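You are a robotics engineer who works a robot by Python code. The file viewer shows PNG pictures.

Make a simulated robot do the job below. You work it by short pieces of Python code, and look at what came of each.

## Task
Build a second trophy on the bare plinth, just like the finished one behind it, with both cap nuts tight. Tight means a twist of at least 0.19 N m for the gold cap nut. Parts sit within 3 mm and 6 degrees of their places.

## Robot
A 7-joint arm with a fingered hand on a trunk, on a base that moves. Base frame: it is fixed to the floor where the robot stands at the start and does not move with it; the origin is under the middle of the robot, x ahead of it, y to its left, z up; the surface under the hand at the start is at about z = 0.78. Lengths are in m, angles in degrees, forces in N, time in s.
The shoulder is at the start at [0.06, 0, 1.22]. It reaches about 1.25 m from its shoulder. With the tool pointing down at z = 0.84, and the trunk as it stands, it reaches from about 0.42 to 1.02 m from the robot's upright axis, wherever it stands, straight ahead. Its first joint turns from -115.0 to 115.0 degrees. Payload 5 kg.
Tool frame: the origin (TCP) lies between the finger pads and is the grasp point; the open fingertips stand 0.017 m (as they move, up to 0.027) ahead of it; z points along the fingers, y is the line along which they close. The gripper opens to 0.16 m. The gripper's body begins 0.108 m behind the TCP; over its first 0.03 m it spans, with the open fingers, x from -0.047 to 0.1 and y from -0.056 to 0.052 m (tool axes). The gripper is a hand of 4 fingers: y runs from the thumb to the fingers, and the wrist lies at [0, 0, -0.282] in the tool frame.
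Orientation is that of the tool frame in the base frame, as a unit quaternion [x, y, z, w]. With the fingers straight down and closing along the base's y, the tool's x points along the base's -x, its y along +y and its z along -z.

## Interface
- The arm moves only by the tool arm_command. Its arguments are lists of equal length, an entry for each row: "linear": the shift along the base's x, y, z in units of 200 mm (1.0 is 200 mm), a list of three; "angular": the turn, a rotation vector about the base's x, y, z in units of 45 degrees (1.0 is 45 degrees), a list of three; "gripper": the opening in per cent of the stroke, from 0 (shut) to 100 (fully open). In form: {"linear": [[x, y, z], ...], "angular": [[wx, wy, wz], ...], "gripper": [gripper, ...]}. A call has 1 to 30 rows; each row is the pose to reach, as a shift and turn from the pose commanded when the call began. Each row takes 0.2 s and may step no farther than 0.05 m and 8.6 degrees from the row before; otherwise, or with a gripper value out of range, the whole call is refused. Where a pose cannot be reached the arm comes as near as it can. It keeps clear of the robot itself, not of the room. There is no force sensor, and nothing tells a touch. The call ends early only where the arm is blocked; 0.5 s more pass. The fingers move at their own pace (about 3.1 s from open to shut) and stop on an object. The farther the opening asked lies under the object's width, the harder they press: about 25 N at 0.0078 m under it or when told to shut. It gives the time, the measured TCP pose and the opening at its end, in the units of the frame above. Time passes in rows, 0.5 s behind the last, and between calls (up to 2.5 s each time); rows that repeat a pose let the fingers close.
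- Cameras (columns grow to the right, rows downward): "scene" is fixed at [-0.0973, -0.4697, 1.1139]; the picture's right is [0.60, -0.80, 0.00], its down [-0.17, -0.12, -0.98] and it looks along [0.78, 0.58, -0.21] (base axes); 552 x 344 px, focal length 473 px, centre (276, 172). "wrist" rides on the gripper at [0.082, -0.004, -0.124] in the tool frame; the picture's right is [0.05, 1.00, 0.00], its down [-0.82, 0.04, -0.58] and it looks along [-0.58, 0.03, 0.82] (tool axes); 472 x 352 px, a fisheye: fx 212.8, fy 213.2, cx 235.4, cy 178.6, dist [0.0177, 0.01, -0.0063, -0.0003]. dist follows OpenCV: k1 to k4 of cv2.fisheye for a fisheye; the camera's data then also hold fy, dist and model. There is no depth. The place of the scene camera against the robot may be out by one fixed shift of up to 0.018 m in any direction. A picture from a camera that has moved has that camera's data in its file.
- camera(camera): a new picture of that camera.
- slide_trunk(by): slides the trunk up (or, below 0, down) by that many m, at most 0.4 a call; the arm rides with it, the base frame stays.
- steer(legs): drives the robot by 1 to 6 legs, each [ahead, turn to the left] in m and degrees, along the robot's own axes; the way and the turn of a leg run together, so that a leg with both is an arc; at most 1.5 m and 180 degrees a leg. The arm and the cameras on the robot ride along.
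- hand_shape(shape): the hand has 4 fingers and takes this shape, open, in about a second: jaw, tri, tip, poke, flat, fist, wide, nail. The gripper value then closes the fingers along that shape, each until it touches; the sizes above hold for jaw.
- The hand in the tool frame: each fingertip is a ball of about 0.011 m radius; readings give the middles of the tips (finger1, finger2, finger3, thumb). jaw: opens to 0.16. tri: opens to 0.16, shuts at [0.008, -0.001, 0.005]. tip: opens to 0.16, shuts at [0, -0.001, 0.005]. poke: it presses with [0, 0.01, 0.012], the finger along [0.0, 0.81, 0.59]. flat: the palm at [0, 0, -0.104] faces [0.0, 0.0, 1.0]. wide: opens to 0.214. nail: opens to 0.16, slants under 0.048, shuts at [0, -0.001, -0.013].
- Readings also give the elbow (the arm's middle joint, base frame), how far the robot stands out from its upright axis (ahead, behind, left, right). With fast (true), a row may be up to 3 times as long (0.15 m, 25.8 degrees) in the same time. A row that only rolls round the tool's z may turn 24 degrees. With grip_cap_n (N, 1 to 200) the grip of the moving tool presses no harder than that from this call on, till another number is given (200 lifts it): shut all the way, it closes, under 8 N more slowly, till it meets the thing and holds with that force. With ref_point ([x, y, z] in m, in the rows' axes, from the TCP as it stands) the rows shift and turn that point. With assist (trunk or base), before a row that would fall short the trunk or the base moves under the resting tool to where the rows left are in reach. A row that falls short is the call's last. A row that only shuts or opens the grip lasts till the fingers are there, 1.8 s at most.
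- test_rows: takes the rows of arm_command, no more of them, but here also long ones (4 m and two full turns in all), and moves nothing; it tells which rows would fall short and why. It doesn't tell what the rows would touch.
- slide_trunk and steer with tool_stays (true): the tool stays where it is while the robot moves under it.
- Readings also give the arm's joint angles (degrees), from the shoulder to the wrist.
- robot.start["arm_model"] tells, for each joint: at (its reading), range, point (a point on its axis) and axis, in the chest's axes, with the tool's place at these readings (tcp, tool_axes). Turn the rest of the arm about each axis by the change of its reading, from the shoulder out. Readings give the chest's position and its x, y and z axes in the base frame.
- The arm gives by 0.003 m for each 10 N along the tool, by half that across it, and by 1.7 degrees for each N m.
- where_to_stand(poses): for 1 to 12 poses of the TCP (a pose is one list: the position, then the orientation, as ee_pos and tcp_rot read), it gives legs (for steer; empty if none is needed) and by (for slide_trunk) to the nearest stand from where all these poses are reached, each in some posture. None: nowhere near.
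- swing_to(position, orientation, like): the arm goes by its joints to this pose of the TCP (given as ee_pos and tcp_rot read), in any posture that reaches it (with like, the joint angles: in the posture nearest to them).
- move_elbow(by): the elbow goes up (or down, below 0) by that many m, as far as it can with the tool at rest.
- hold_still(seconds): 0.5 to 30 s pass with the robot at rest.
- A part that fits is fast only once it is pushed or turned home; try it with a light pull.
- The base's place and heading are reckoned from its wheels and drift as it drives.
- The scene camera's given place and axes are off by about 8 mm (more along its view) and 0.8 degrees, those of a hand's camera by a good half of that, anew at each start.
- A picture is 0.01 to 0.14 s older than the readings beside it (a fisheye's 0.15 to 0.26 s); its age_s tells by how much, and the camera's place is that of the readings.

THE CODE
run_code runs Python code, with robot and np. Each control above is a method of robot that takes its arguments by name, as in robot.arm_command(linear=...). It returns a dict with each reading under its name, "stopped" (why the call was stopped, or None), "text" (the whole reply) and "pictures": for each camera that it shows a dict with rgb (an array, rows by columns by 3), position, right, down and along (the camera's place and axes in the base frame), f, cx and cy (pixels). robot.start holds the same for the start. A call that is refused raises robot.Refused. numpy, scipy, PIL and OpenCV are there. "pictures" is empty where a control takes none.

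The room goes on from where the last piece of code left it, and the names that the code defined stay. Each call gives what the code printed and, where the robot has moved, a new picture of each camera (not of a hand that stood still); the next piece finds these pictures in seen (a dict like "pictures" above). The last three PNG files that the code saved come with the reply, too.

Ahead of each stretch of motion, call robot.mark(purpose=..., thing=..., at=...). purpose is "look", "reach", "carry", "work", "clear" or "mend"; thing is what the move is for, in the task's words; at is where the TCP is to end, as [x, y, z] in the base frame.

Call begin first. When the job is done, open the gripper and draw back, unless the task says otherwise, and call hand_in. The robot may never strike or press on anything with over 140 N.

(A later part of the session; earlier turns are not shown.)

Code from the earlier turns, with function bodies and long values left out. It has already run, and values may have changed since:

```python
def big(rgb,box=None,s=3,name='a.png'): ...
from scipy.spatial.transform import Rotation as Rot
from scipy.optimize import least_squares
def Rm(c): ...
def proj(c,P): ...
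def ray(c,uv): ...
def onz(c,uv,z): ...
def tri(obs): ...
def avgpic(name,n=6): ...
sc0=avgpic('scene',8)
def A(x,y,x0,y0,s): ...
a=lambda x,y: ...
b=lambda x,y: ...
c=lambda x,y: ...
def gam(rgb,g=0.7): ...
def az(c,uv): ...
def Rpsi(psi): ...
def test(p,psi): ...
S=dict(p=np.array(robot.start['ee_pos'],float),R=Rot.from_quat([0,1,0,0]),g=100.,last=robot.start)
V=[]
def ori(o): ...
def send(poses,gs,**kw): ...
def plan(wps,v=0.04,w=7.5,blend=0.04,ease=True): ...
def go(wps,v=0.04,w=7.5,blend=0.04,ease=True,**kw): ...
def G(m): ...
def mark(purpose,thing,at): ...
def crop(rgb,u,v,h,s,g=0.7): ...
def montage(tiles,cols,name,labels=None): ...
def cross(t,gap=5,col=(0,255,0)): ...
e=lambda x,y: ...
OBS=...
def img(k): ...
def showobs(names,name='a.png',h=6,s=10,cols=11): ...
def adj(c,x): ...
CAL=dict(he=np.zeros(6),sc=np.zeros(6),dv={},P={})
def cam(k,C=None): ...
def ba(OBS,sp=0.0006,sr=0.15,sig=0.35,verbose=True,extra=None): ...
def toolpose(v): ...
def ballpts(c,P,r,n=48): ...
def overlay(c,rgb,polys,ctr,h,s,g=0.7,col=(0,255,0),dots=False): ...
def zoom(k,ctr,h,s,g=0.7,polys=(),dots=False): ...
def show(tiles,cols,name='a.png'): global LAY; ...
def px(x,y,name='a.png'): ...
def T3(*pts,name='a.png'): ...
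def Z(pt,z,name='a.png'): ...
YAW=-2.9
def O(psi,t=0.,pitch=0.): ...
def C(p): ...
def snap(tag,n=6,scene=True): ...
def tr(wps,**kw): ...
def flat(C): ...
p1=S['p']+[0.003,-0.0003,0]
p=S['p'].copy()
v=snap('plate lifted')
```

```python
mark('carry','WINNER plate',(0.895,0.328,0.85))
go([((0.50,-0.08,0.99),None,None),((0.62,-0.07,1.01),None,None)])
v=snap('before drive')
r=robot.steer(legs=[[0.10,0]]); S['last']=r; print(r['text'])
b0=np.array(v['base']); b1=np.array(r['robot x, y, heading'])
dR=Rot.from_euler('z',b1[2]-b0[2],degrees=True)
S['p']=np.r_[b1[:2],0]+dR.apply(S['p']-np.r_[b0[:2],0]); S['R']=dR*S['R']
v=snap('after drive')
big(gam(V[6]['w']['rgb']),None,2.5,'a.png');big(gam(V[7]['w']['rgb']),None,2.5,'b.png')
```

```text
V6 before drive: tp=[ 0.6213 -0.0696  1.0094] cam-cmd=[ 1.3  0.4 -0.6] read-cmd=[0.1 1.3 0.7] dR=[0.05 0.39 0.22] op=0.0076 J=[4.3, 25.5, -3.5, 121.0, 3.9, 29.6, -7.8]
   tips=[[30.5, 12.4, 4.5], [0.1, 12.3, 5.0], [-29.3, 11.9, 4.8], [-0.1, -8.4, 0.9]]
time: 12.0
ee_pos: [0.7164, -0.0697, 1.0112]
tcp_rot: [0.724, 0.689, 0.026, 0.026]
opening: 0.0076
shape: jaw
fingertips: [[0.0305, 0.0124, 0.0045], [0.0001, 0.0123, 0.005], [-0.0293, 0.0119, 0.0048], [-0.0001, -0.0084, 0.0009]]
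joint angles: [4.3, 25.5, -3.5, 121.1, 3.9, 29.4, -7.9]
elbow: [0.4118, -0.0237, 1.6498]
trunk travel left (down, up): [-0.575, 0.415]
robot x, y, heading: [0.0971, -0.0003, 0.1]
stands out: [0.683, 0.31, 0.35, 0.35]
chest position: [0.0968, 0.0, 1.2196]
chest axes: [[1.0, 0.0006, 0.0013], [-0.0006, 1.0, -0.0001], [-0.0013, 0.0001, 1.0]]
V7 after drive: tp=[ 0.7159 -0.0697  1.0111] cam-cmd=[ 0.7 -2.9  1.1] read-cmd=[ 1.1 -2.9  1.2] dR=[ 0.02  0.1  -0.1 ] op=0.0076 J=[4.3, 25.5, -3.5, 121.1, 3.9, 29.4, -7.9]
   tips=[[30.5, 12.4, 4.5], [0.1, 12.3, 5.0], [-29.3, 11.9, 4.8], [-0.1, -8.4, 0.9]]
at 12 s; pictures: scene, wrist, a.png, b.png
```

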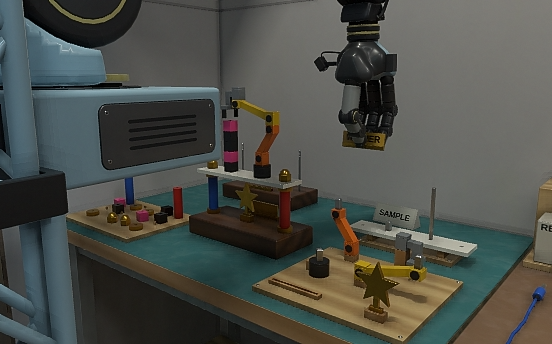

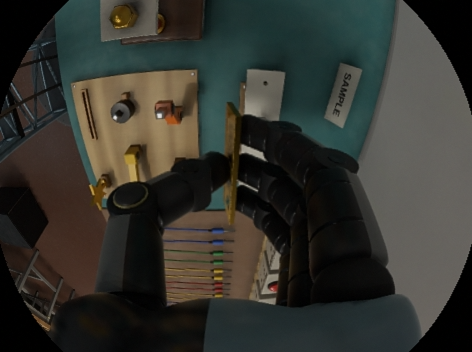

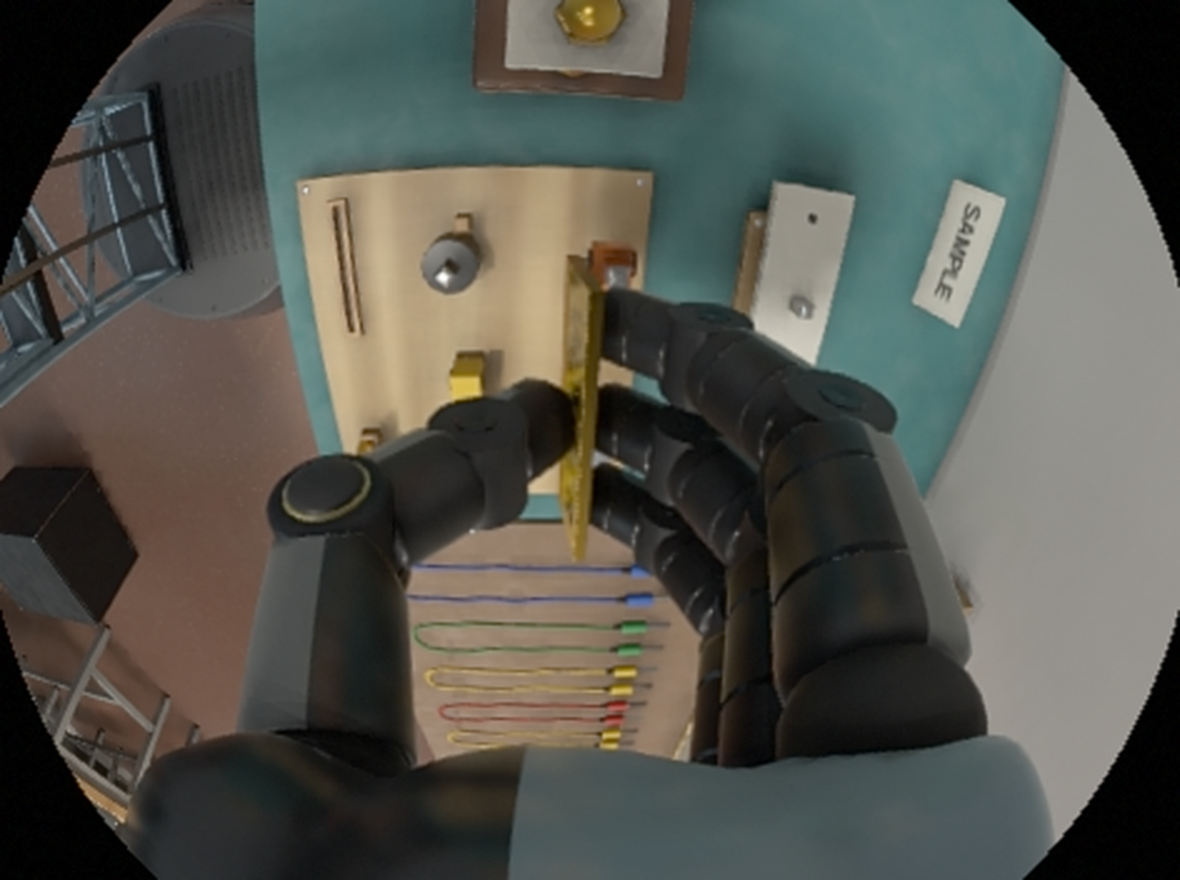

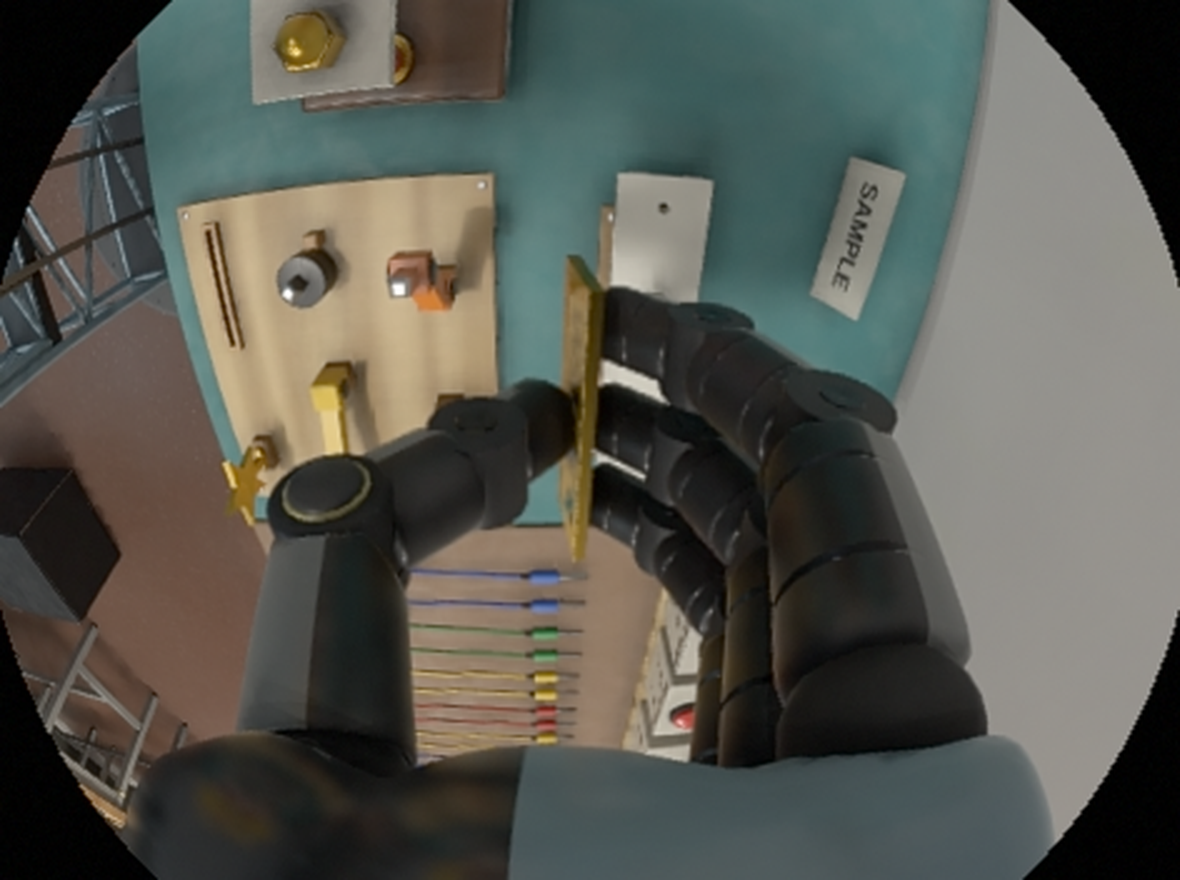

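```python
S['R']=V[6]['cR']; S['p']=V[7]['tp']-(V[6]['tp']-V[6]['cp'])
NPOST=7
CAL['drift']=np.zeros(3)
def cam(k,C=None):
    C=C or CAL
    if k[0]=='s': return adj(sc0,C['sc'])
    i=int(k[1:]); c_=adj(adj(V[i]['w'],C['he']),C['dv'].get(k,np.zeros(6)))
    if i<NPOST:
        d=C['drift']; Rz=Rot.from_euler('z',d[2]).as_matrix()
        c_['position']=Rz@c_['position']+[d[0],d[1],0]
        for n in('right','down','along'): c_[n]=Rz@c_[n]
    return c_
def ba(OBS,sp=0.0005,sr=0.12,sig=0.35,verbose=True,extra=None,thr=0.8):
    names=[n for n in OBS if len(OBS[n])>1]; ks=sorted({k for n in names for k in OBS[n] if k[0]=='w'},key=lambda k:int(k[1:]))
    P0=[CAL['P'][n] if n in CAL['P'] else tri([(cam(k),uv) for k,uv in OBS[n].items()])[0] for n in names]
    x0=np.r_[CAL['he'],CAL['sc'],CAL['drift'],np.concatenate([CAL['dv'].get(k,np.zeros(6)) for k in ks]),np.ravel(P0)]
    byk={};o=15+6*len(ks)
    for i,n in enumerate(names):
        for k,uv in OBS[n].items(): byk.setdefault(k,[]).append((i,uv))
    def unpack(x): return dict(he=x[:6],sc=x[6:12],drift=x[12:15],dv={k:x[15+6*i:21+6*i] for i,k in enumerate(ks)},P=dict(zip(names,x[o:].reshape(-1,3))))
    def res(x):
        C=unpack(x); PP=x[o:].reshape(-1,3); out=[]
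        for k,l in byk.items():
            r=((proj(cam(k,C),PP[[i for i,_ in l]])-np.array([uv for _,uv in l]))/sig).ravel()
            out.append(np.sign(r)*np.sqrt(4*np.log1p(r*r/4)))
        out+= [C['he']/np.r_[[.003]*3,[np.radians(.5)]*3],C['sc']/np.r_[[.012]*3,[np.radians(.8)]*3],C['drift']/[.004,.004,.005]]
        out+=[d/np.r_[[sp]*3,[np.radians(sr)]*3] for d in C['dv'].values()]
        if extra: out.append(extra(C))
        return np.concatenate(out)
    s=least_squares(res,x0,x_scale=0.001,max_nfev=25); C=unpack(s.x)
    for k in('he','sc','drift'): CAL[k]=C[k]
    CAL['dv'].update(C['dv']);CAL['P'].update(C['P'])
    sd=np.sqrt(np.diag(np.linalg.inv(s.jac.T@s.jac))); U=np.r_[[1000]*3,[180/np.pi]*3]
    print('cost %.1f'%(s.cost*2),'dof',len(s.fun)-len(x0),'drift',(C['drift']*[1000,1000,57.3]).round(2)); print('he',(C['he']*U).round(2),'sd',(sd[:6]*U).round(2));print('sc',(C['sc']*U).round(2),'sd',(sd[6:12]*U).round(2))
    for k in ks[-6:]: print(k,(C['dv'][k]*U).round(2))
    for i,n in enumerate(names):
        bad={k:(proj(cam(k),C['P'][n])[0]-uv).round(1).tolist() for k,uv in OBS[n].items() if np.linalg.norm(proj(cam(k),C['P'][n])[0]-uv)>thr}
        if verbose is True or (verbose and n in verbose) or bad: print(n,C['P'][n],(sd[o+3*i:][:3]*1000).round(1),len(OBS[n]),bad or '')
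def addobs(k,**kw):
    for n,uv in kw.items(): OBS.setdefault(n,{})[k]=tuple(uv)
addobs('w6',**{'scrA':e(306,189),'scrD':e(640,182),'dh+':e(812,218),'dc2':e(855,194),'sd1':e(504,69),'sd2':e(664,78),'cd1':e(953,180),'cd2':e(1006,198),'cd3':e(958,327),'cd4':e(912,301)})
addobs('w7',**{'scrA':e(185,215),'scrD':e(482,185),'dh+':e(664,208),'dc2':e(713,180),'sd1':e(253,104),'scrE':e(611,216),'cd1':e(851,157),'cd2':e(906,174),'cd3':e(856,320),'cd4':e(811,294)})
addobs('w0',cd1=c(548,631),cd2=c(543,687),cd3=c(396,663),cd4=c(409,610))
addobs('s',cd2=b(686,156),cd3=b(891,198)) 
del OBS['cd2']['s'],OBS['cd3']['s']
T=[];L=[]
for n in OBS:
    for k,uv in OBS[n].items():
        if k in('w6','w7') or n[:2]=='cd': T.append(cross(crop(img(k),*uv,6,10),12));L.append(n+' '+k)
montage(T,12,'a.png',L)
ba(OBS,extra=flat,verbose=['scrA','dh+','rodtopR'])
show([zoom('w7',(234,115),22,14,0.6),zoom('w7',(230,208),22,14,0.6),zoom('s7',(365,138),28,11,0.6)],3,'b.png')
```

```text
cost 109.0 dof 107 drift [-4.4   0.95  0.04]
he [ 3.04 -1.96 -2.21 -0.48  0.47  0.39] sd [0.68 1.68 2.41 0.11 0.16 0.2 ]
sc [ -6.18  -3.23 -20.48   0.73   0.27   0.18] sd [4.43 3.85 3.24 0.18 0.25 0.12]
w0 [-0.11 -0.21 -0.14  0.07 -0.11 -0.  ]
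w1 [ 0.32  0.15  0.08 -0.03  0.26 -0.01]
w2 [ 0.32  0.62 -0.33 -0.01  0.14  0.12]
w3 [ 0.17 -0.52  0.31  0.06 -0.06 -0.05]
w6 [-0.67  0.2  -0.41 -0.15 -0.15  0.02]
w7 [ 0.06 -0.3   0.42  0.04 -0.05 -0.06]
scrA [ 0.4513 -0.0185  0.7857] [1.4 1.6 3.1] 6 
dh+ [ 0.7837 -0.0438  0.809 ] [1.2 1.2 3.2] 6 
rodtopR [0.9229 0.2143 0.9322] [3.  2.1 3.6] 3 
dc2 [ 0.8138 -0.0246  0.8088] [1.3 1.2 3.2] 6 {'w1': [-0.5, -0.7], 'w2': [0.6, -0.8], 'w6': [0.1, 0.8]}
sd1 [0.5962 0.0337 0.9218] [1.2 1.1 3. ] 5 {'w1': [-0.6, 1.5]}
pl+ [ 0.4735 -0.0319  0.8165] [1.4 1.5 3.1] 3 {'w1': [0.5, -1.3]}
at 12 s; pictures: a.png, b.png
```

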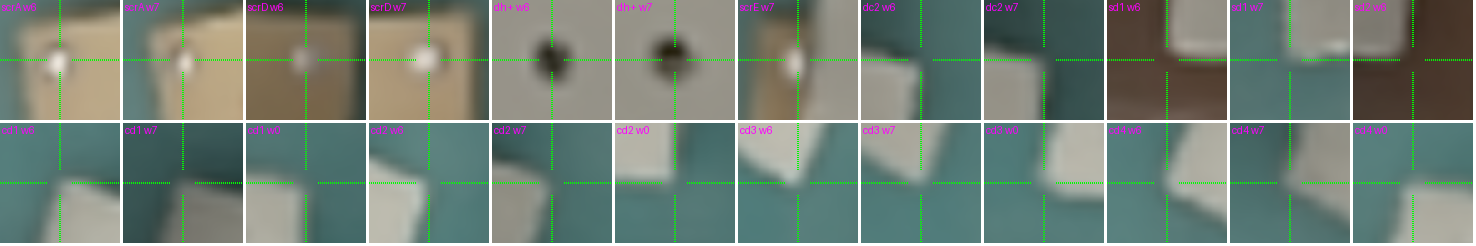

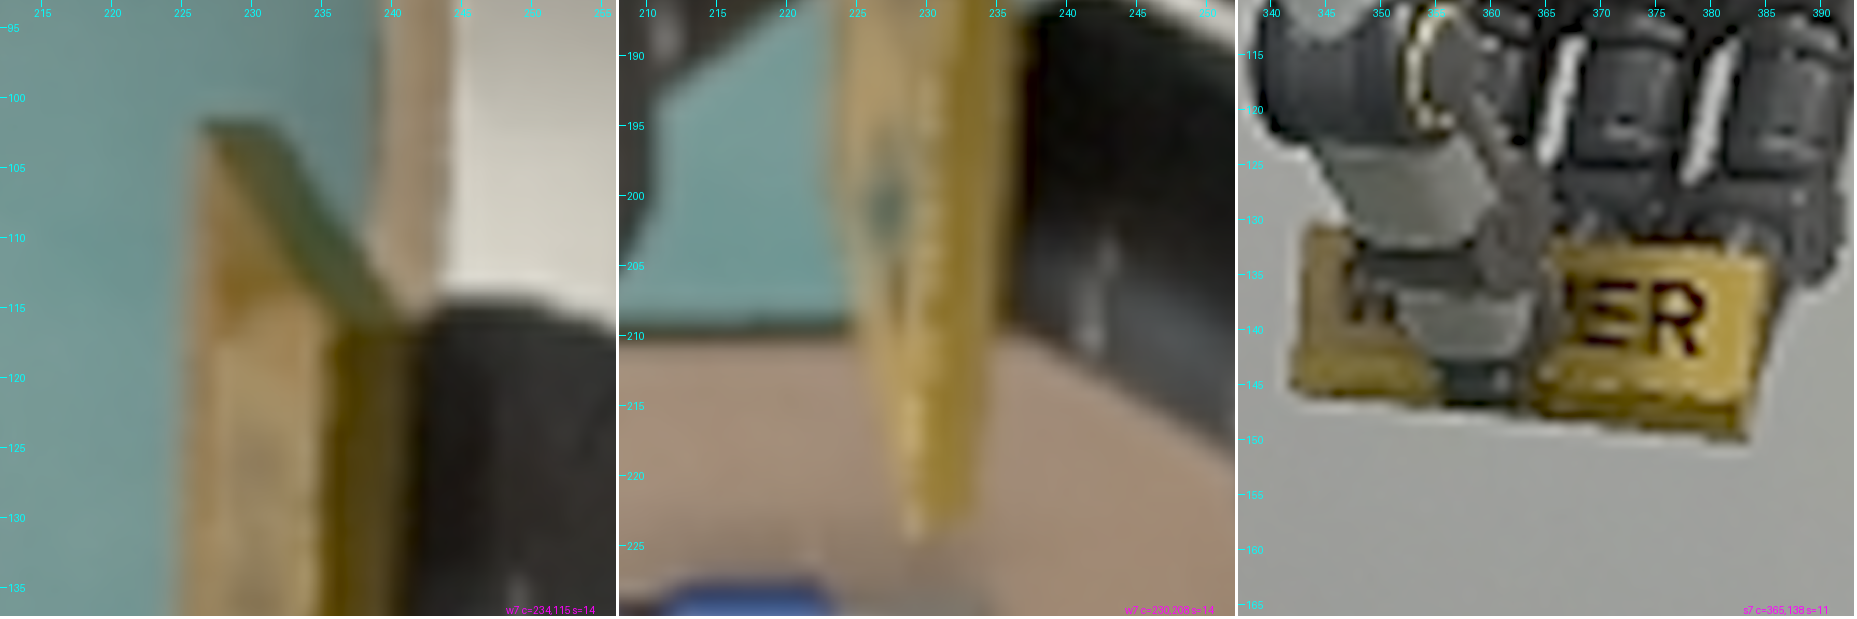

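```python
def tpose(i):
    """refined tool pose for view i (true frame)"""
    v=V[i]; k='w%d'%i; c0=adj(v['w'],CAL['he']); c1=cam(k)
    dR=Rot.from_matrix(Rm(c1).T@Rm(c0))
    return c1['position']+dR.apply(v['tp']-c0['position']),dR*v['tR']
def fitobj(model,obs,x0,prior=None,sig=0.4):
    """model(x)->dict of points in base frame; obs: list (view,name,uv)"""
    cams={k:cam(k) for k,_,_ in obs}
    def res(x):
        M=model(x); r=[(proj(cams[k],M[n])[0]-uv)/sig for k,n,uv in obs]
        if prior is not None: r.append((x-x0)/prior)
        return np.concatenate(r)
    s=least_squares(res,np.array(x0,float),x_scale=0.001); sd=np.sqrt(np.diag(np.linalg.inv(s.jac.T@s.jac)))
    print('res px',(s.fun[:2*len(obs)]*sig).round(1).tolist()); print('x',s.x,'\nsd',sd); return s.x
p7,R7=tpose(7)
def plate_pts(x,p,R):
    Ro=Rot.from_rotvec(x[3:6]); L,H,t=x[6:9]
    return {f'{a}{b_}{c_}':p+R.apply(x[:3]+Ro.apply([sa*L/2,sb*t/2,zz])) for a,sa in(('n',1),('f',-1)) for b_,sb in(('T',-1),('F',1)) for c_,zz in(('t',-H),('b',0))}
obs=[('w7','nTb',(226.4,101.5)),('w7','nFb',(231.6,101.5)),('w7','nTt',(235.8,116.5)),('w7','nFt',(241.3,116.0)),('w7','fTt',(228.5,224.5)),('w7','fFt',(233,223.6)),('w7','fTb',(223,199.5)),
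('s7','nTt',(343,130.8)),('s7','nTb',(341.7,145.7)),('s7','fTb',(382.6,149.8)),('s7','fTt',(384.6,133.5))]
xp=fitobj(lambda x:plate_pts(x,p7,R7),obs,np.array([0,0,0.025,0.2,0,0,0.09,0.032,0.003]),prior=np.array([.01,.01,.003,.3,.05,.3,.001,.003,.002]))
print(np.degrees(xp[3:6]))
```

```text
res px [0.2, 0.3, -0.1, 0.3, -0.3, -0.5, 0.1, -0.0, 0.2, -0.3, -0.1, 0.2, -0.3, -0.1, 0.2, -0.7, 0.1, 0.0, 0.3, 0.2, -0.0, -0.1]
x [-0.0009 -0.0021  0.0239  0.1917  0.0007  0.0114  0.0904  0.0312  0.0035] 
sd [0.0002 0.0002 0.0004 0.0076 0.0055 0.0027 0.0004 0.0004 0.0002]
[10.9815  0.0393  0.6515]
at 12 s; pictures: none, as the robot has not moved
```

```python
S['off']=np.array([0.0005,0.0008,0.0])
Rp=O(-90+YAW)*Rot.from_rotvec(xp[3:6]).inv(); bp=xp[:3].copy()
wps=[((0.85,0.02,1.01),Rp,None),((0.87,0.31,0.99),Rp,None)]
print(tr(wps))
mark('carry','WINNER plate',(0.891,0.33,0.84))
go(wps,blend=0.08)
snap('over plinth')
go([(C(np.array([0.891,0.33,0.865])-Rp.apply(bp)),Rp,None)],v=0.03)
snap('over slot')
big(gam(V[8]['w']['rgb']),(60,0,472,300),3,'a.png');big(gam(V[9]['w']['rgb']),(60,0,472,300),3,'b.png')
```

```text
every row is in reach
V8 over plinth: tp=[0.8743 0.3105 0.9895] cam-cmd=[ 4.3  0.5 -0.5] read-cmd=[3.6 0.4 0.9] dR=[-0.15  0.2   0.3 ] op=0.0075 J=[-31.1, 43.1, -8.6, 91.2, 1.2, 36.4, 26.4]
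   tips=[[30.5, 12.4, 4.5], [0.1, 12.3, 5.0], [-29.3, 11.9, 4.8], [-0.1, -8.4, 0.9]]
V9 over slot: tp=[0.8896 0.3302 0.8874] cam-cmd=[ 1.6 -0.  -1.5] read-cmd=[ 2.6  1.  -0.8] dR=[-0.09  0.14  0.32] op=0.0075 J=[-31.3, 53.2, -7.9, 86.5, 1.9, 31.1, 27.6]
   tips=[[30.5, 12.4, 4.5], [0.1, 12.3, 5.0], [-29.3, 11.9, 4.8], [-0.1, -8.4, 0.9]]
at 17 s; pictures: scene, wrist, a.png, b.png
```

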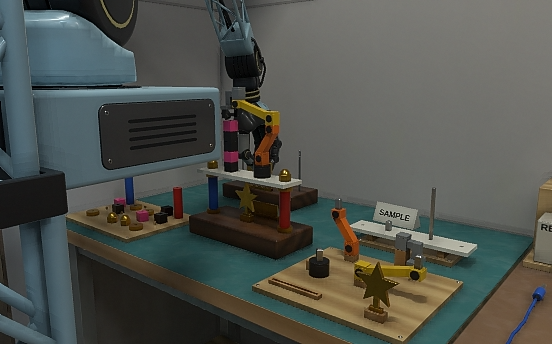

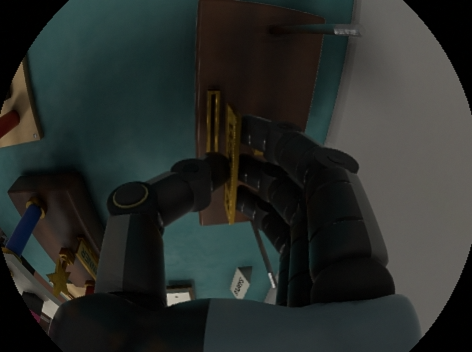

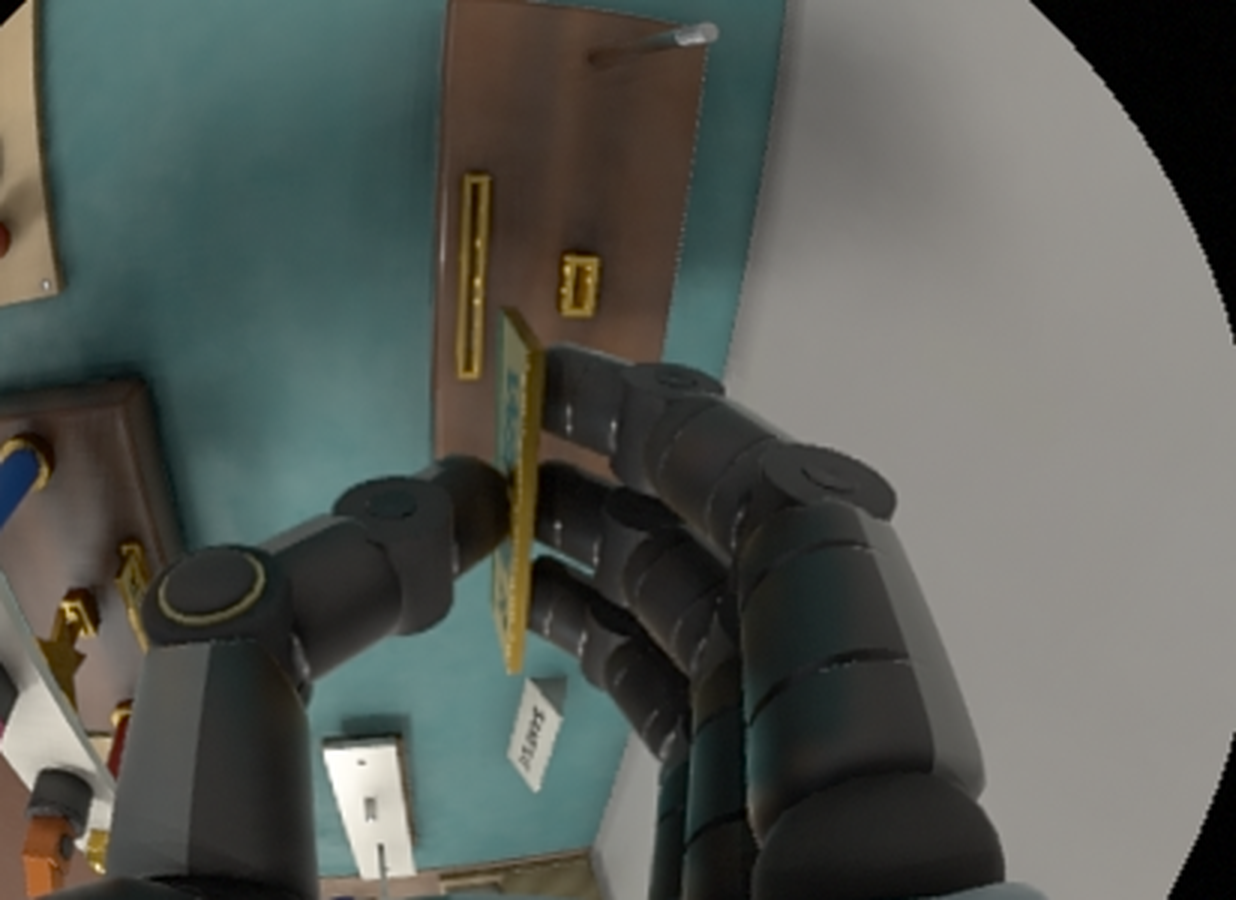

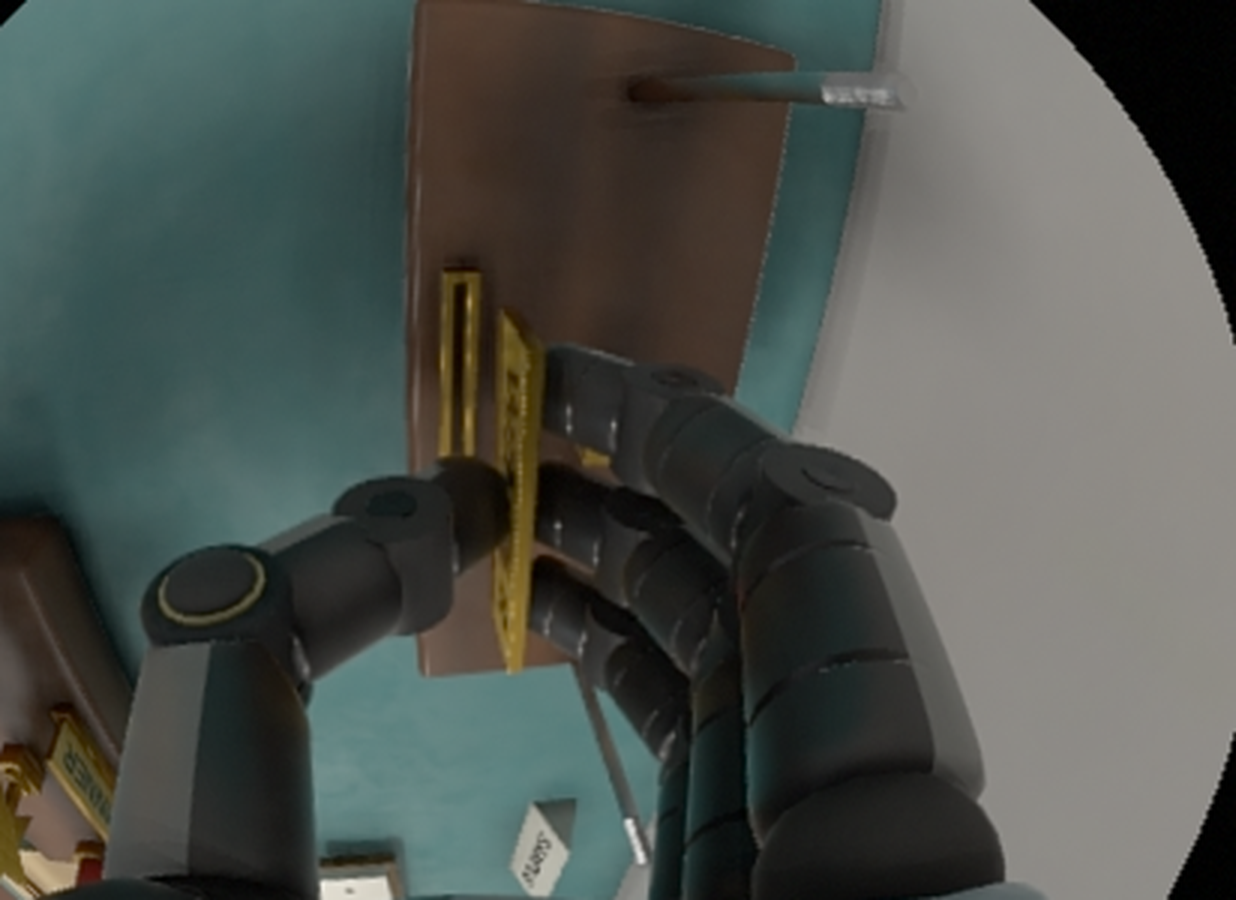

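```python
f3=lambda x,y:A(x,y,60,0,3)
show([zoom('w8',f3(477,185),15,12,.55),zoom('w8',f3(470,370),15,12,.55),zoom('w8',f3(580,286),15,12,.55),zoom('w9',f3(461,285),15,12,.55),
      zoom('w8',f3(600,58),15,12,.55),zoom('w8',f3(695,36),15,12,.55),zoom('w9',f3(645,92),15,12,.55),zoom('w9',f3(865,92),15,12,.55),
      zoom('w9',f3(634,840),15,12,.55),zoom('w8',f3(360,760),15,12,.55),zoom('w9',f3(350,880),15,12,.55),zoom('w9',f3(545,835),15,12,.55)],4)
```

```text
at 17 s; pictures: a.png
```

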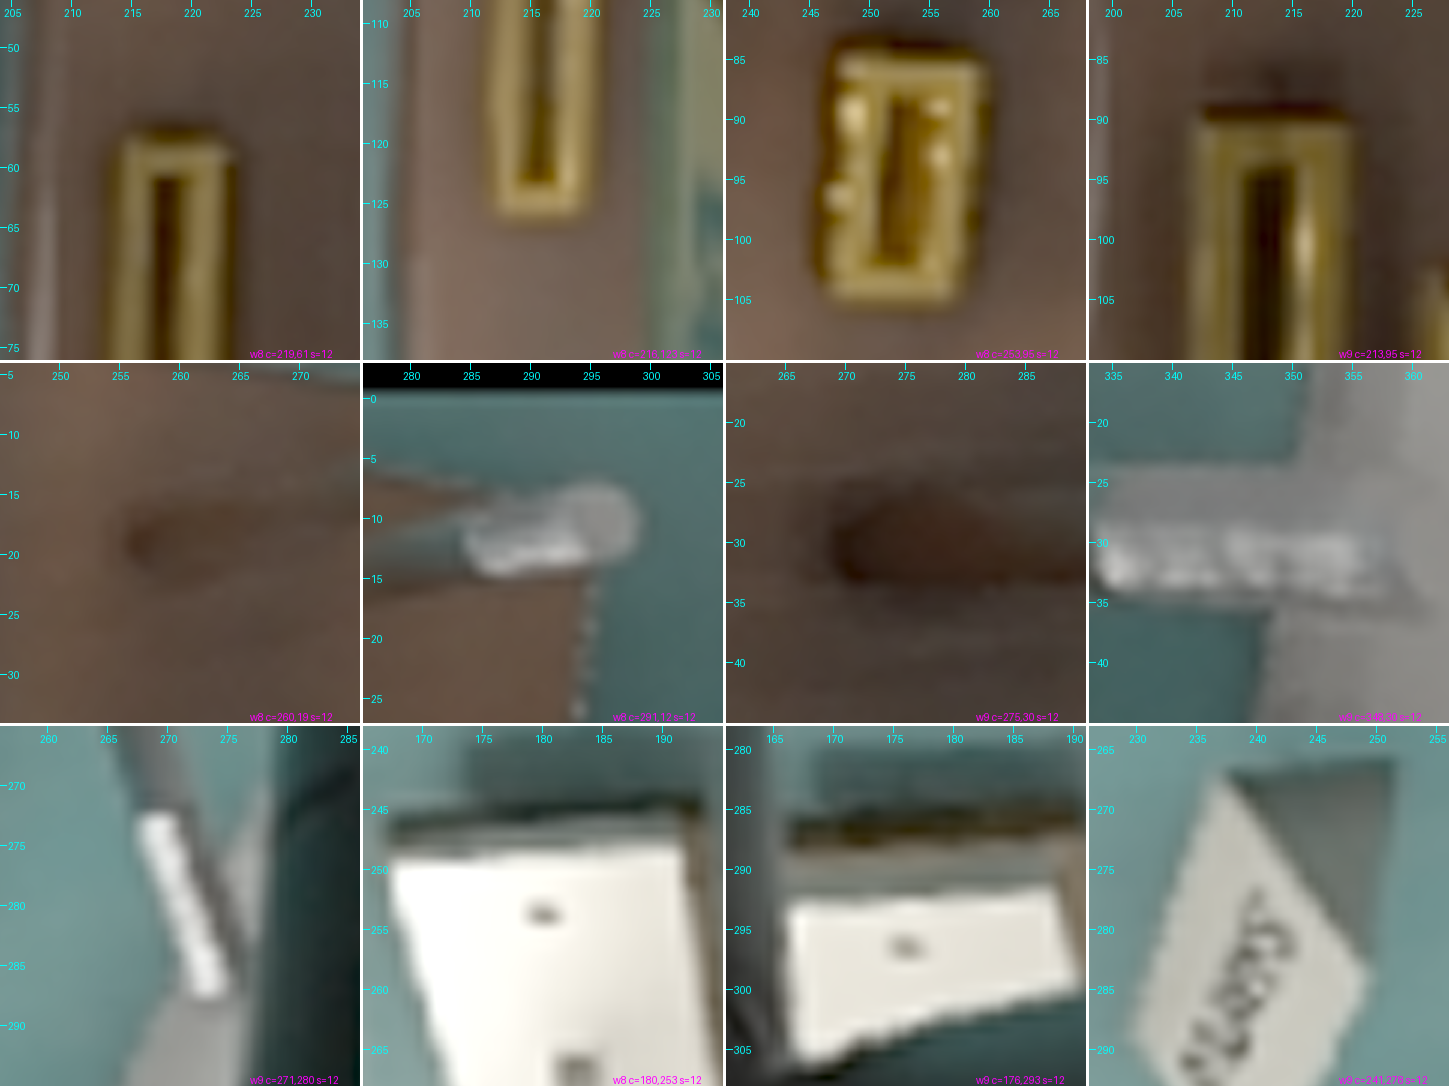

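```python
def ob(n,*pts,name='a.png'):
    for p in pts:
        k,uv=px(*p,name); OBS.setdefault(n,{})[k if k[0]=='w' else 's']=uv
ob('slO+',(175,139),(1275,121)); ob('slI+',(166,177),(1268,166)); ob('slO-',(540,214))
ob('rodLb',(158,545),(878,531)); ob('rodLt',(601,521)); ob('rodtopR',(217,990))
ob('dh+',(543,914),(906,947)); ob('dc2',(680,845),(1054,886)); ob('cd1',(1222,772)); ob('cd2',(1372,973))
ob('so+',(915,54)); ob('so-',(893,299))
OBS['rodLt']['s']=(242.0,143.0); OBS['rodLt']['w9']=(359.0,29.7)
OBS['rodRb']={'s':(299.1,191.0),'w1':(407.3,136.2),'w0':c(836,681)}
OBS['slO-']['w1']=(420.6,112.8); OBS['slO+']['w1']=(442.9,94.3); OBS['rodLb']['w1']=(455.0,99.8)
OBS['so+']['w1']=(439.3,116.0); OBS['so-']['w1']=(433.8,122.3)
OBS['scrL2']={'w8':f3(45,286)}
del OBS['sd1']['w1'],OBS['pl+']['w1']
def cons(C):
    P=C['P']
    return np.r_[flat(C),(P['rodLt']-P['rodLb'])[:2]/0.0006,(P['rodtopR']-P['rodRb'])[:2]/0.0006,(P['rodLt'][2]-P['rodtopR'][2])/0.0005,(P['rodLb'][2]-P['rodRb'][2])/0.0005,
       (P['slO+'][2]-P['slO-'][2])/0.0002,(P['slO+'][2]-P['slI+'][2])/0.0003,(P['so+'][2]-P['so-'][2])/0.0002]
ba(OBS,extra=cons,verbose=['scrA','dh+','rodtopR','rodRb','rodLt','rodLb','slO+','slO-','slI+','so+','so-'])
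showobs(['rodtopR','rodRb','rodLt','rodLb','slO+','slO-','so+','so-'],'b.png',h=8,s=8)
```

```text
cost 141.1 dof 142 drift [-4.67  1.27  0.03]
he [ 2.92 -1.86 -2.35 -0.47  0.52  0.3 ] sd [0.64 1.68 2.37 0.09 0.11 0.12]
sc [ -6.04  -5.42 -21.48   0.58   0.23   0.2 ] sd [3.04 3.41 2.69 0.11 0.14 0.11]
w2 [ 0.38  0.6  -0.22 -0.01  0.12  0.12]
w3 [ 0.19 -0.64  0.34  0.06 -0.06 -0.04]
w6 [-0.7   0.33 -0.53 -0.13 -0.09  0.07]
w7 [ 0.12 -0.48  0.51  0.08 -0.08 -0.05]
w8 [-0.55  0.16  0.05 -0.07 -0.08 -0.11]
w9 [ 0.47 -0.1   0.03  0.01  0.01  0.03]
scrA [ 0.451  -0.0184  0.7855] [1.4 1.3 3. ] 6 
dh+ [ 0.7839 -0.0433  0.8082] [1.1 1.  3. ] 8 
rodtopR [0.9277 0.218  0.9292] [0.9 1.1 2.9] 4 
dc2 [ 0.8145 -0.0241  0.8078] [1.1 1.  3. ] 8 {'w1': [-0.6, -0.6], 'w2': [0.5, -0.8]}
slO+ [0.8877 0.375  0.8247] [0.9 0.8 3.1] 3 
slI+ [0.887  0.3714 0.8247] [0.9 0.8 3.1] 2 
slO- [0.8832 0.2784 0.8247] [1.  1.  3.1] 2 {'w1': [-0.1, -1.1]}
rodLb [0.9402 0.4298 0.8188] [1.  0.9 3.2] 3 
rodLt [0.9401 0.4293 0.929 ] [1.  0.8 2.9] 3 
so+ [0.9343 0.3395 0.8321] [1.1 1.  3.3] 2 
so- [0.9335 0.3103 0.8321] [1.1 1.  3.3] 2 {'w1': [-0.5, -0.8]}
rodRb [0.928  0.2183 0.8189] [1.1 1.1 3.1] 3 {'s': [-0.2, -1.0], 'w0': [-0.4, -1.1]}
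at 17 s; pictures: b.png
```

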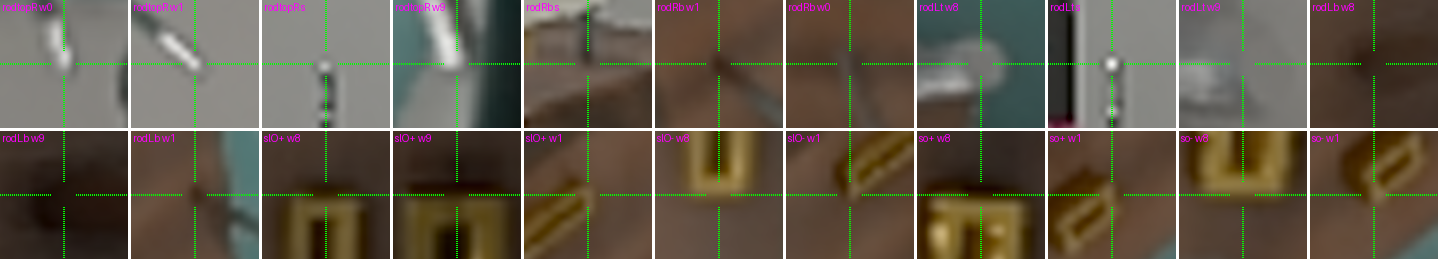

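```python
p9,R9=tpose(9)
obs9=[('w9',n,uv) for k,n,uv in obs if k=='w7']
xp=fitobj(lambda x:plate_pts(x,p9,R9),obs9,xp,prior=np.array([.003,.003,.001,.1,.02,.1,.0003,.0004,.0003]))
bp=xp[:3].copy(); Ro=Rot.from_rotvec(xp[3:6])
print('plate bottom now',p9+R9.apply(bp),'rot err',(R9*Ro*O(-90-2.9).inv()).as_rotvec(degrees=True))
def servo(i,pt_tool,target,Rwant=None):
    """command pose that brings tool point to target, using view i's measured pose"""
    p,R=tpose(i); Rw=R if Rwant is None else Rwant
    dR=Rw*R.inv(); pw=np.array(target)-Rw.apply(pt_tool)
    return V[i]['cp']+(pw-p),dR*V[i]['cR']
slot=np.array([0.8855,0.3267,0.8247])
pc,Rc=servo(9,bp,slot+[0,0,0.005],O(-92.9)*Ro.inv())
go([(pc+[0,0,0.012],Rc,None),(pc,Rc,None)],v=0.015,blend=0.01)
v=snap('at slot')
show([zoom('w10',(232,110),22,14,0.55),zoom('w10',(228,200),22,14,0.55)],2)
p,R=tpose(10);print(p+R.apply(bp)-slot)
```

```text
res px [0.2, 0.1, -0.1, 0.1, -0.3, -0.3, 0.2, 0.2, 0.3, -0.2, -0.1, 0.3, -0.2, -0.2]
x [-0.0007 -0.0021  0.0234  0.191   0.0056  0.0088  0.0905  0.0312  0.0035] 
sd [0.0004 0.0002 0.0007 0.0074 0.0062 0.0027 0.0003 0.0003 0.0002]
plate bottom now [0.8925 0.3295 0.864 ] rot err [0.1891 0.0677 0.4812]
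V10 at slot: tp=[0.8831 0.3265 0.8535] cam-cmd=[ 2. -1. -1.] read-cmd=[ 2.  -1.6 -0.5] dR=[0.13 0.24 0.37] op=0.0059 J=[-31.4, 55.4, -7.9, 87.5, 2.2, 28.0, 28.1]
   tips=[[29.6, 12.7, 5.7], [0.1, 12.3, 5.0], [-29.3, 11.9, 4.8], [-0.1, -8.4, 0.9]]
[-0.0001 -0.001   0.0055]
at 18 s; pictures: scene, wrist, a.png
```

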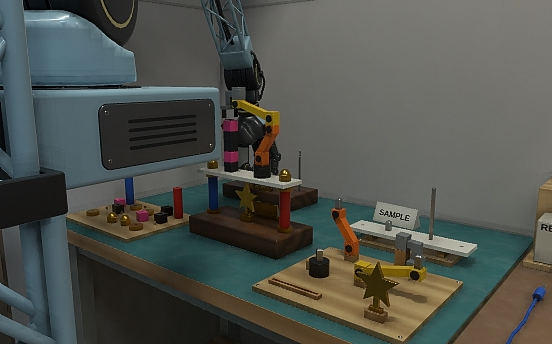

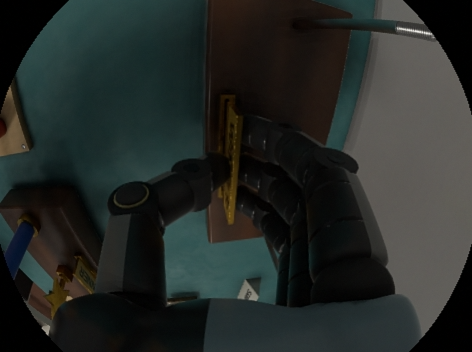

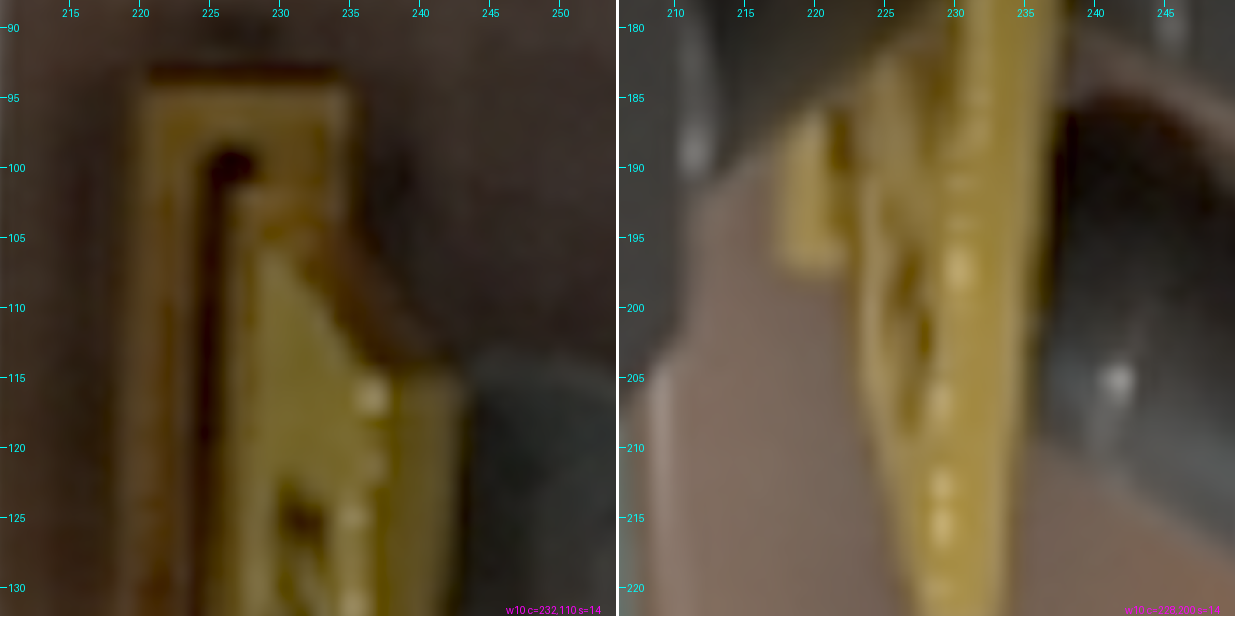

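```python
c_=cam('w10'); p,R=tpose(10)
obs10=[('w10','nTb',(226.4,101.5)),('w10','nFb',(231.7,101.5)),('w10','nTt',(237.6,115.0)),('w10','nFt',(243.2,114.7)),('w10','fTb',(223,199.0)),('w10','fFt',(233,223.4))]
xp2=fitobj(lambda x:plate_pts(x,p,R),obs10,xp,prior=np.array([.002,.002,.001,.1,.03,.1,.0003,.0004,.0003]))
M=plate_pts(xp2,p,R); print((M['nTb']+M['nFb'])/2,(M['fTb']+M['fFb'])/2)
print('outer near',onz(c_,(227.6,94.2),0.8247),'inner near',onz(c_,(226.6,98.8),0.8247),'outer near T',onz(c_,(220.2,94.2),0.8247),'outer near F',onz(c_,(235,94.2),0.8247),'outer far T',onz(c_,(217.6,197.6),0.8247))
Ro=Rot.from_rotvec(xp2[3:6]);print((R*Ro*O(-90-2.9).inv()).as_rotvec(degrees=True))
```

```text
res px [0.5, -0.2, -0.1, -0.2, -0.2, -0.0, -0.2, 0.3, -0.6, 0.3, 0.5, -0.1]
x [-0.0007 -0.0022  0.024   0.2203 -0.0068  0.0158  0.0904  0.0312  0.0034] 
sd [0.0004 0.0002 0.0007 0.0079 0.0065 0.0032 0.0003 0.0003 0.0002]
[0.888  0.3708 0.8292] [0.8828 0.2805 0.8299]
outer near [0.8876 0.375  0.8247] inner near [0.8868 0.3715 0.8247] outer near T [0.8822 0.3752 0.8247] outer near F [0.893  0.3747 0.8247] outer far T [0.8772 0.2787 0.8247]
[-0.3922  1.8291 -0.4085]
at 18 s; pictures: none, as the robot has not moved
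```

```python
xp=xp2;bp=xp[:3].copy()
mark('work','WINNER plate',(0.883,0.3275,0.841))
tgt=np.array([0.8851,0.3267,0.8247])
ps=[servo(10,bp,tgt+[0,0,dz],O(-92.9)*Ro.inv()) for dz in(0.003,0.0005,-0.002,-0.005,-0.0075)]
send(ps,[0]*5)
v=snap('plate in')
show([zoom('w11',(232,110),22,14,0.55),zoom('w11',(228,200),22,14,0.55)],2)
p,R=tpose(11);print(p+R.apply(bp)-tgt)
```

```text
V11 plate in: tp=[0.8831 0.3273 0.8422] cam-cmd=[ 3.  -1.1  0.1] read-cmd=[ 2.2 -0.3  0.9] dR=[-0.06  0.13  0.32] op=0.0056 J=[-32.2, 55.9, -8.5, 88.7, 1.9, 24.6, 28.5]
   tips=[[29.6, 12.7, 5.7], [0.1, 12.3, 5.0], [-29.0, 12.1, 5.9], [-0.1, -8.4, 0.9]]
[ 0.001  -0.0001 -0.0064]
at 19 s; pictures: scene, wrist, a.png
```

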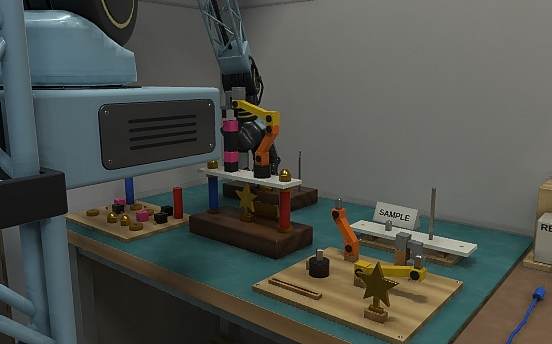

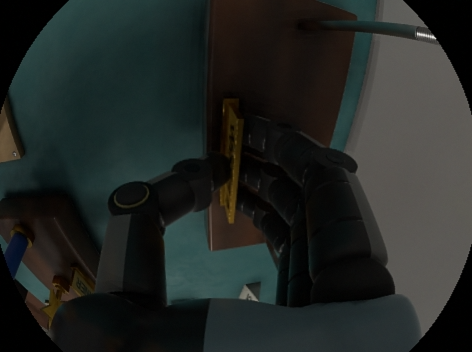

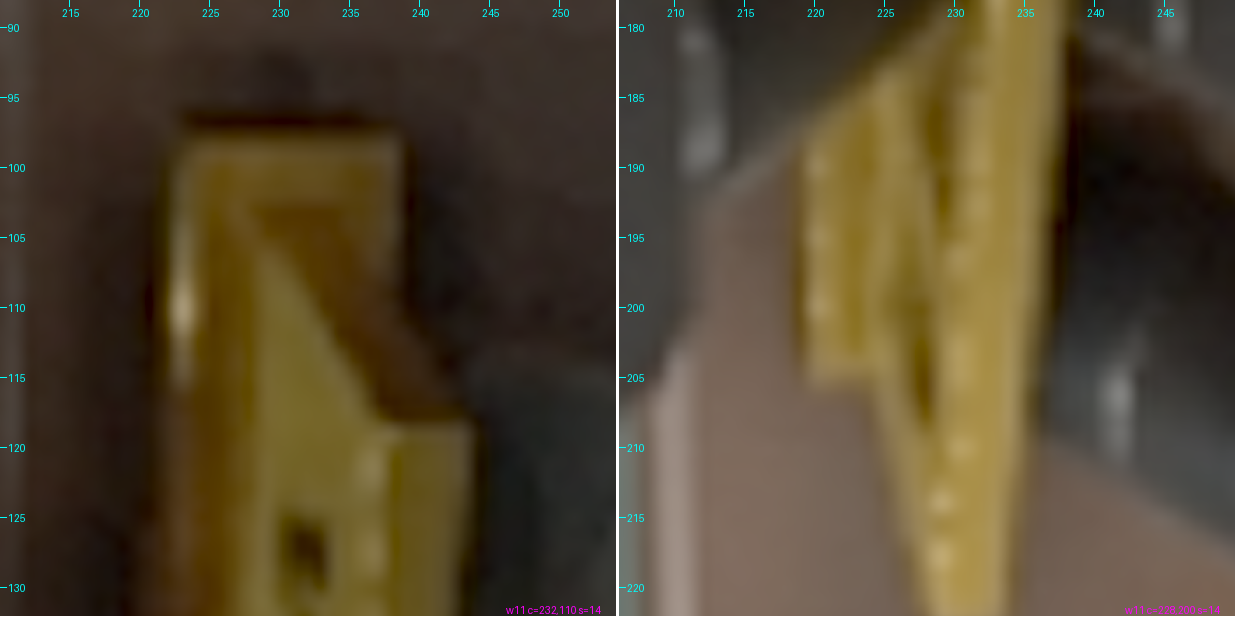

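```python
def onplane(c,uv,P0,n):
    d=ray(c,uv); n=np.array(n,float); return c['position']+d*((np.array(P0)-c['position'])@n)/(d@n)
ex=Rot.from_euler('z',YAW,degrees=True).apply([1,0,0]); ey=np.cross([0,0,1],ex); ez=np.array([0,0,1.])
c_=cam('w11')
print('outer near',onz(c_,(230.8,97.8),0.8247),'outer far T',onz(c_,(219.3,205.6),0.8247),'entry',onz(c_,(230.5,102.7),0.8247))
print('near top',onplane(c_,(240.5,118.3),tgt+ey*0.045,ey))
show([zoom('w11',(230,218),12,20,0.6),zoom('w11',(85,290),40,6,0.5),zoom('s',(262,210),24,10,0.55)],3)
```

```text
outer near [0.8881 0.376  0.8247] outer far T [0.878  0.2801 0.8247] entry [0.8879 0.3725 0.8247]
near top [0.8872 0.3716 0.8545]
at 19 s; pictures: a.png
```

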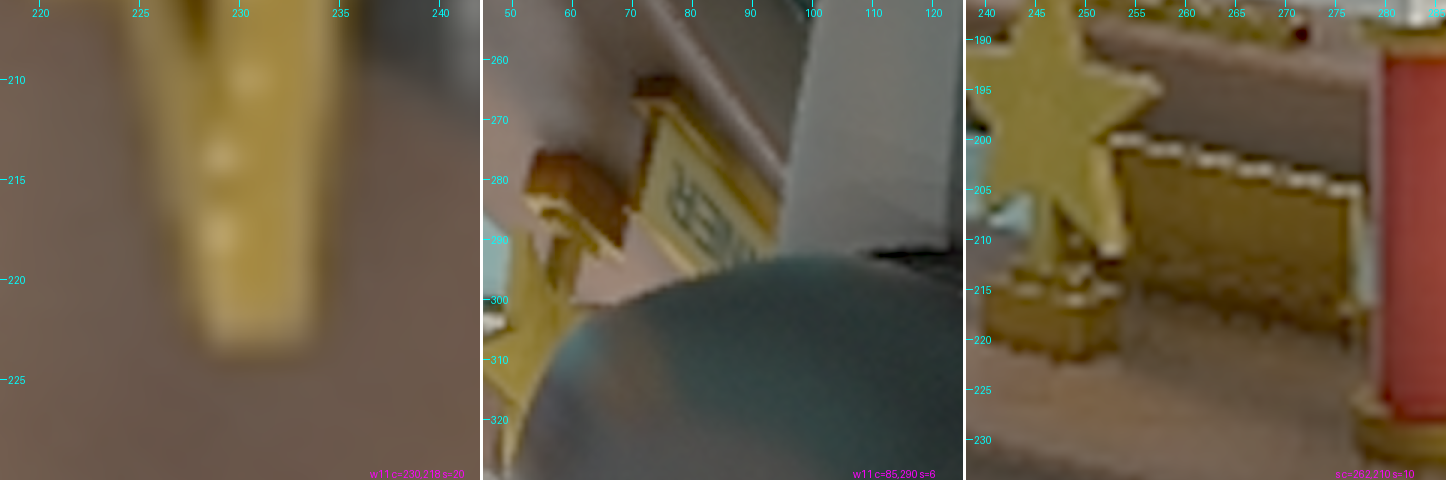

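```python
def platez(k):
    c_=cam(k); o=onz(c_,PZ[0],0.8247); sh=o-np.array([0.8876,0.375,0.8247])
    return onplane(c_,PZ[1],tgt+sh+ey*0.0452,ey)[2],onplane(c_,PZ[2],tgt+sh-ey*0.0452,ey)[2]
PZ=[(230.8,97.8),(240.5,118.3),(231,223.5)]; print(platez('w11'))
mark('work','WINNER plate',(0.883,0.3275,0.838))
p=S['p'].copy()
send([(p+[-0.0003,0,-0.002],S['R']),(p+[-0.0005,0,-0.0045],S['R'])],[0,0])
v=snap('plate pressed')
show([zoom('w12',(232,110),22,14,0.55),zoom('w12',(228,208),22,14,0.55)],2)
```

```text
(np.float64(0.8578573166680991), np.float64(0.8503150811772916))
V12 plate pressed: tp=[0.8829 0.3273 0.8402] cam-cmd=[ 3.3 -1.1  2.6] read-cmd=[ 2.6 -0.   3.9] dR=[-0.32  0.04  0.41] op=0.0057 J=[-32.4, 56.2, -8.7, 88.6, 1.8, 24.4, 28.7]
   tips=[[29.6, 12.7, 5.7], [-0.4, 13.1, 5.7], [-29.0, 12.1, 5.9], [-0.1, -8.4, 0.9]]
at 20 s; pictures: scene, wrist, a.png
```

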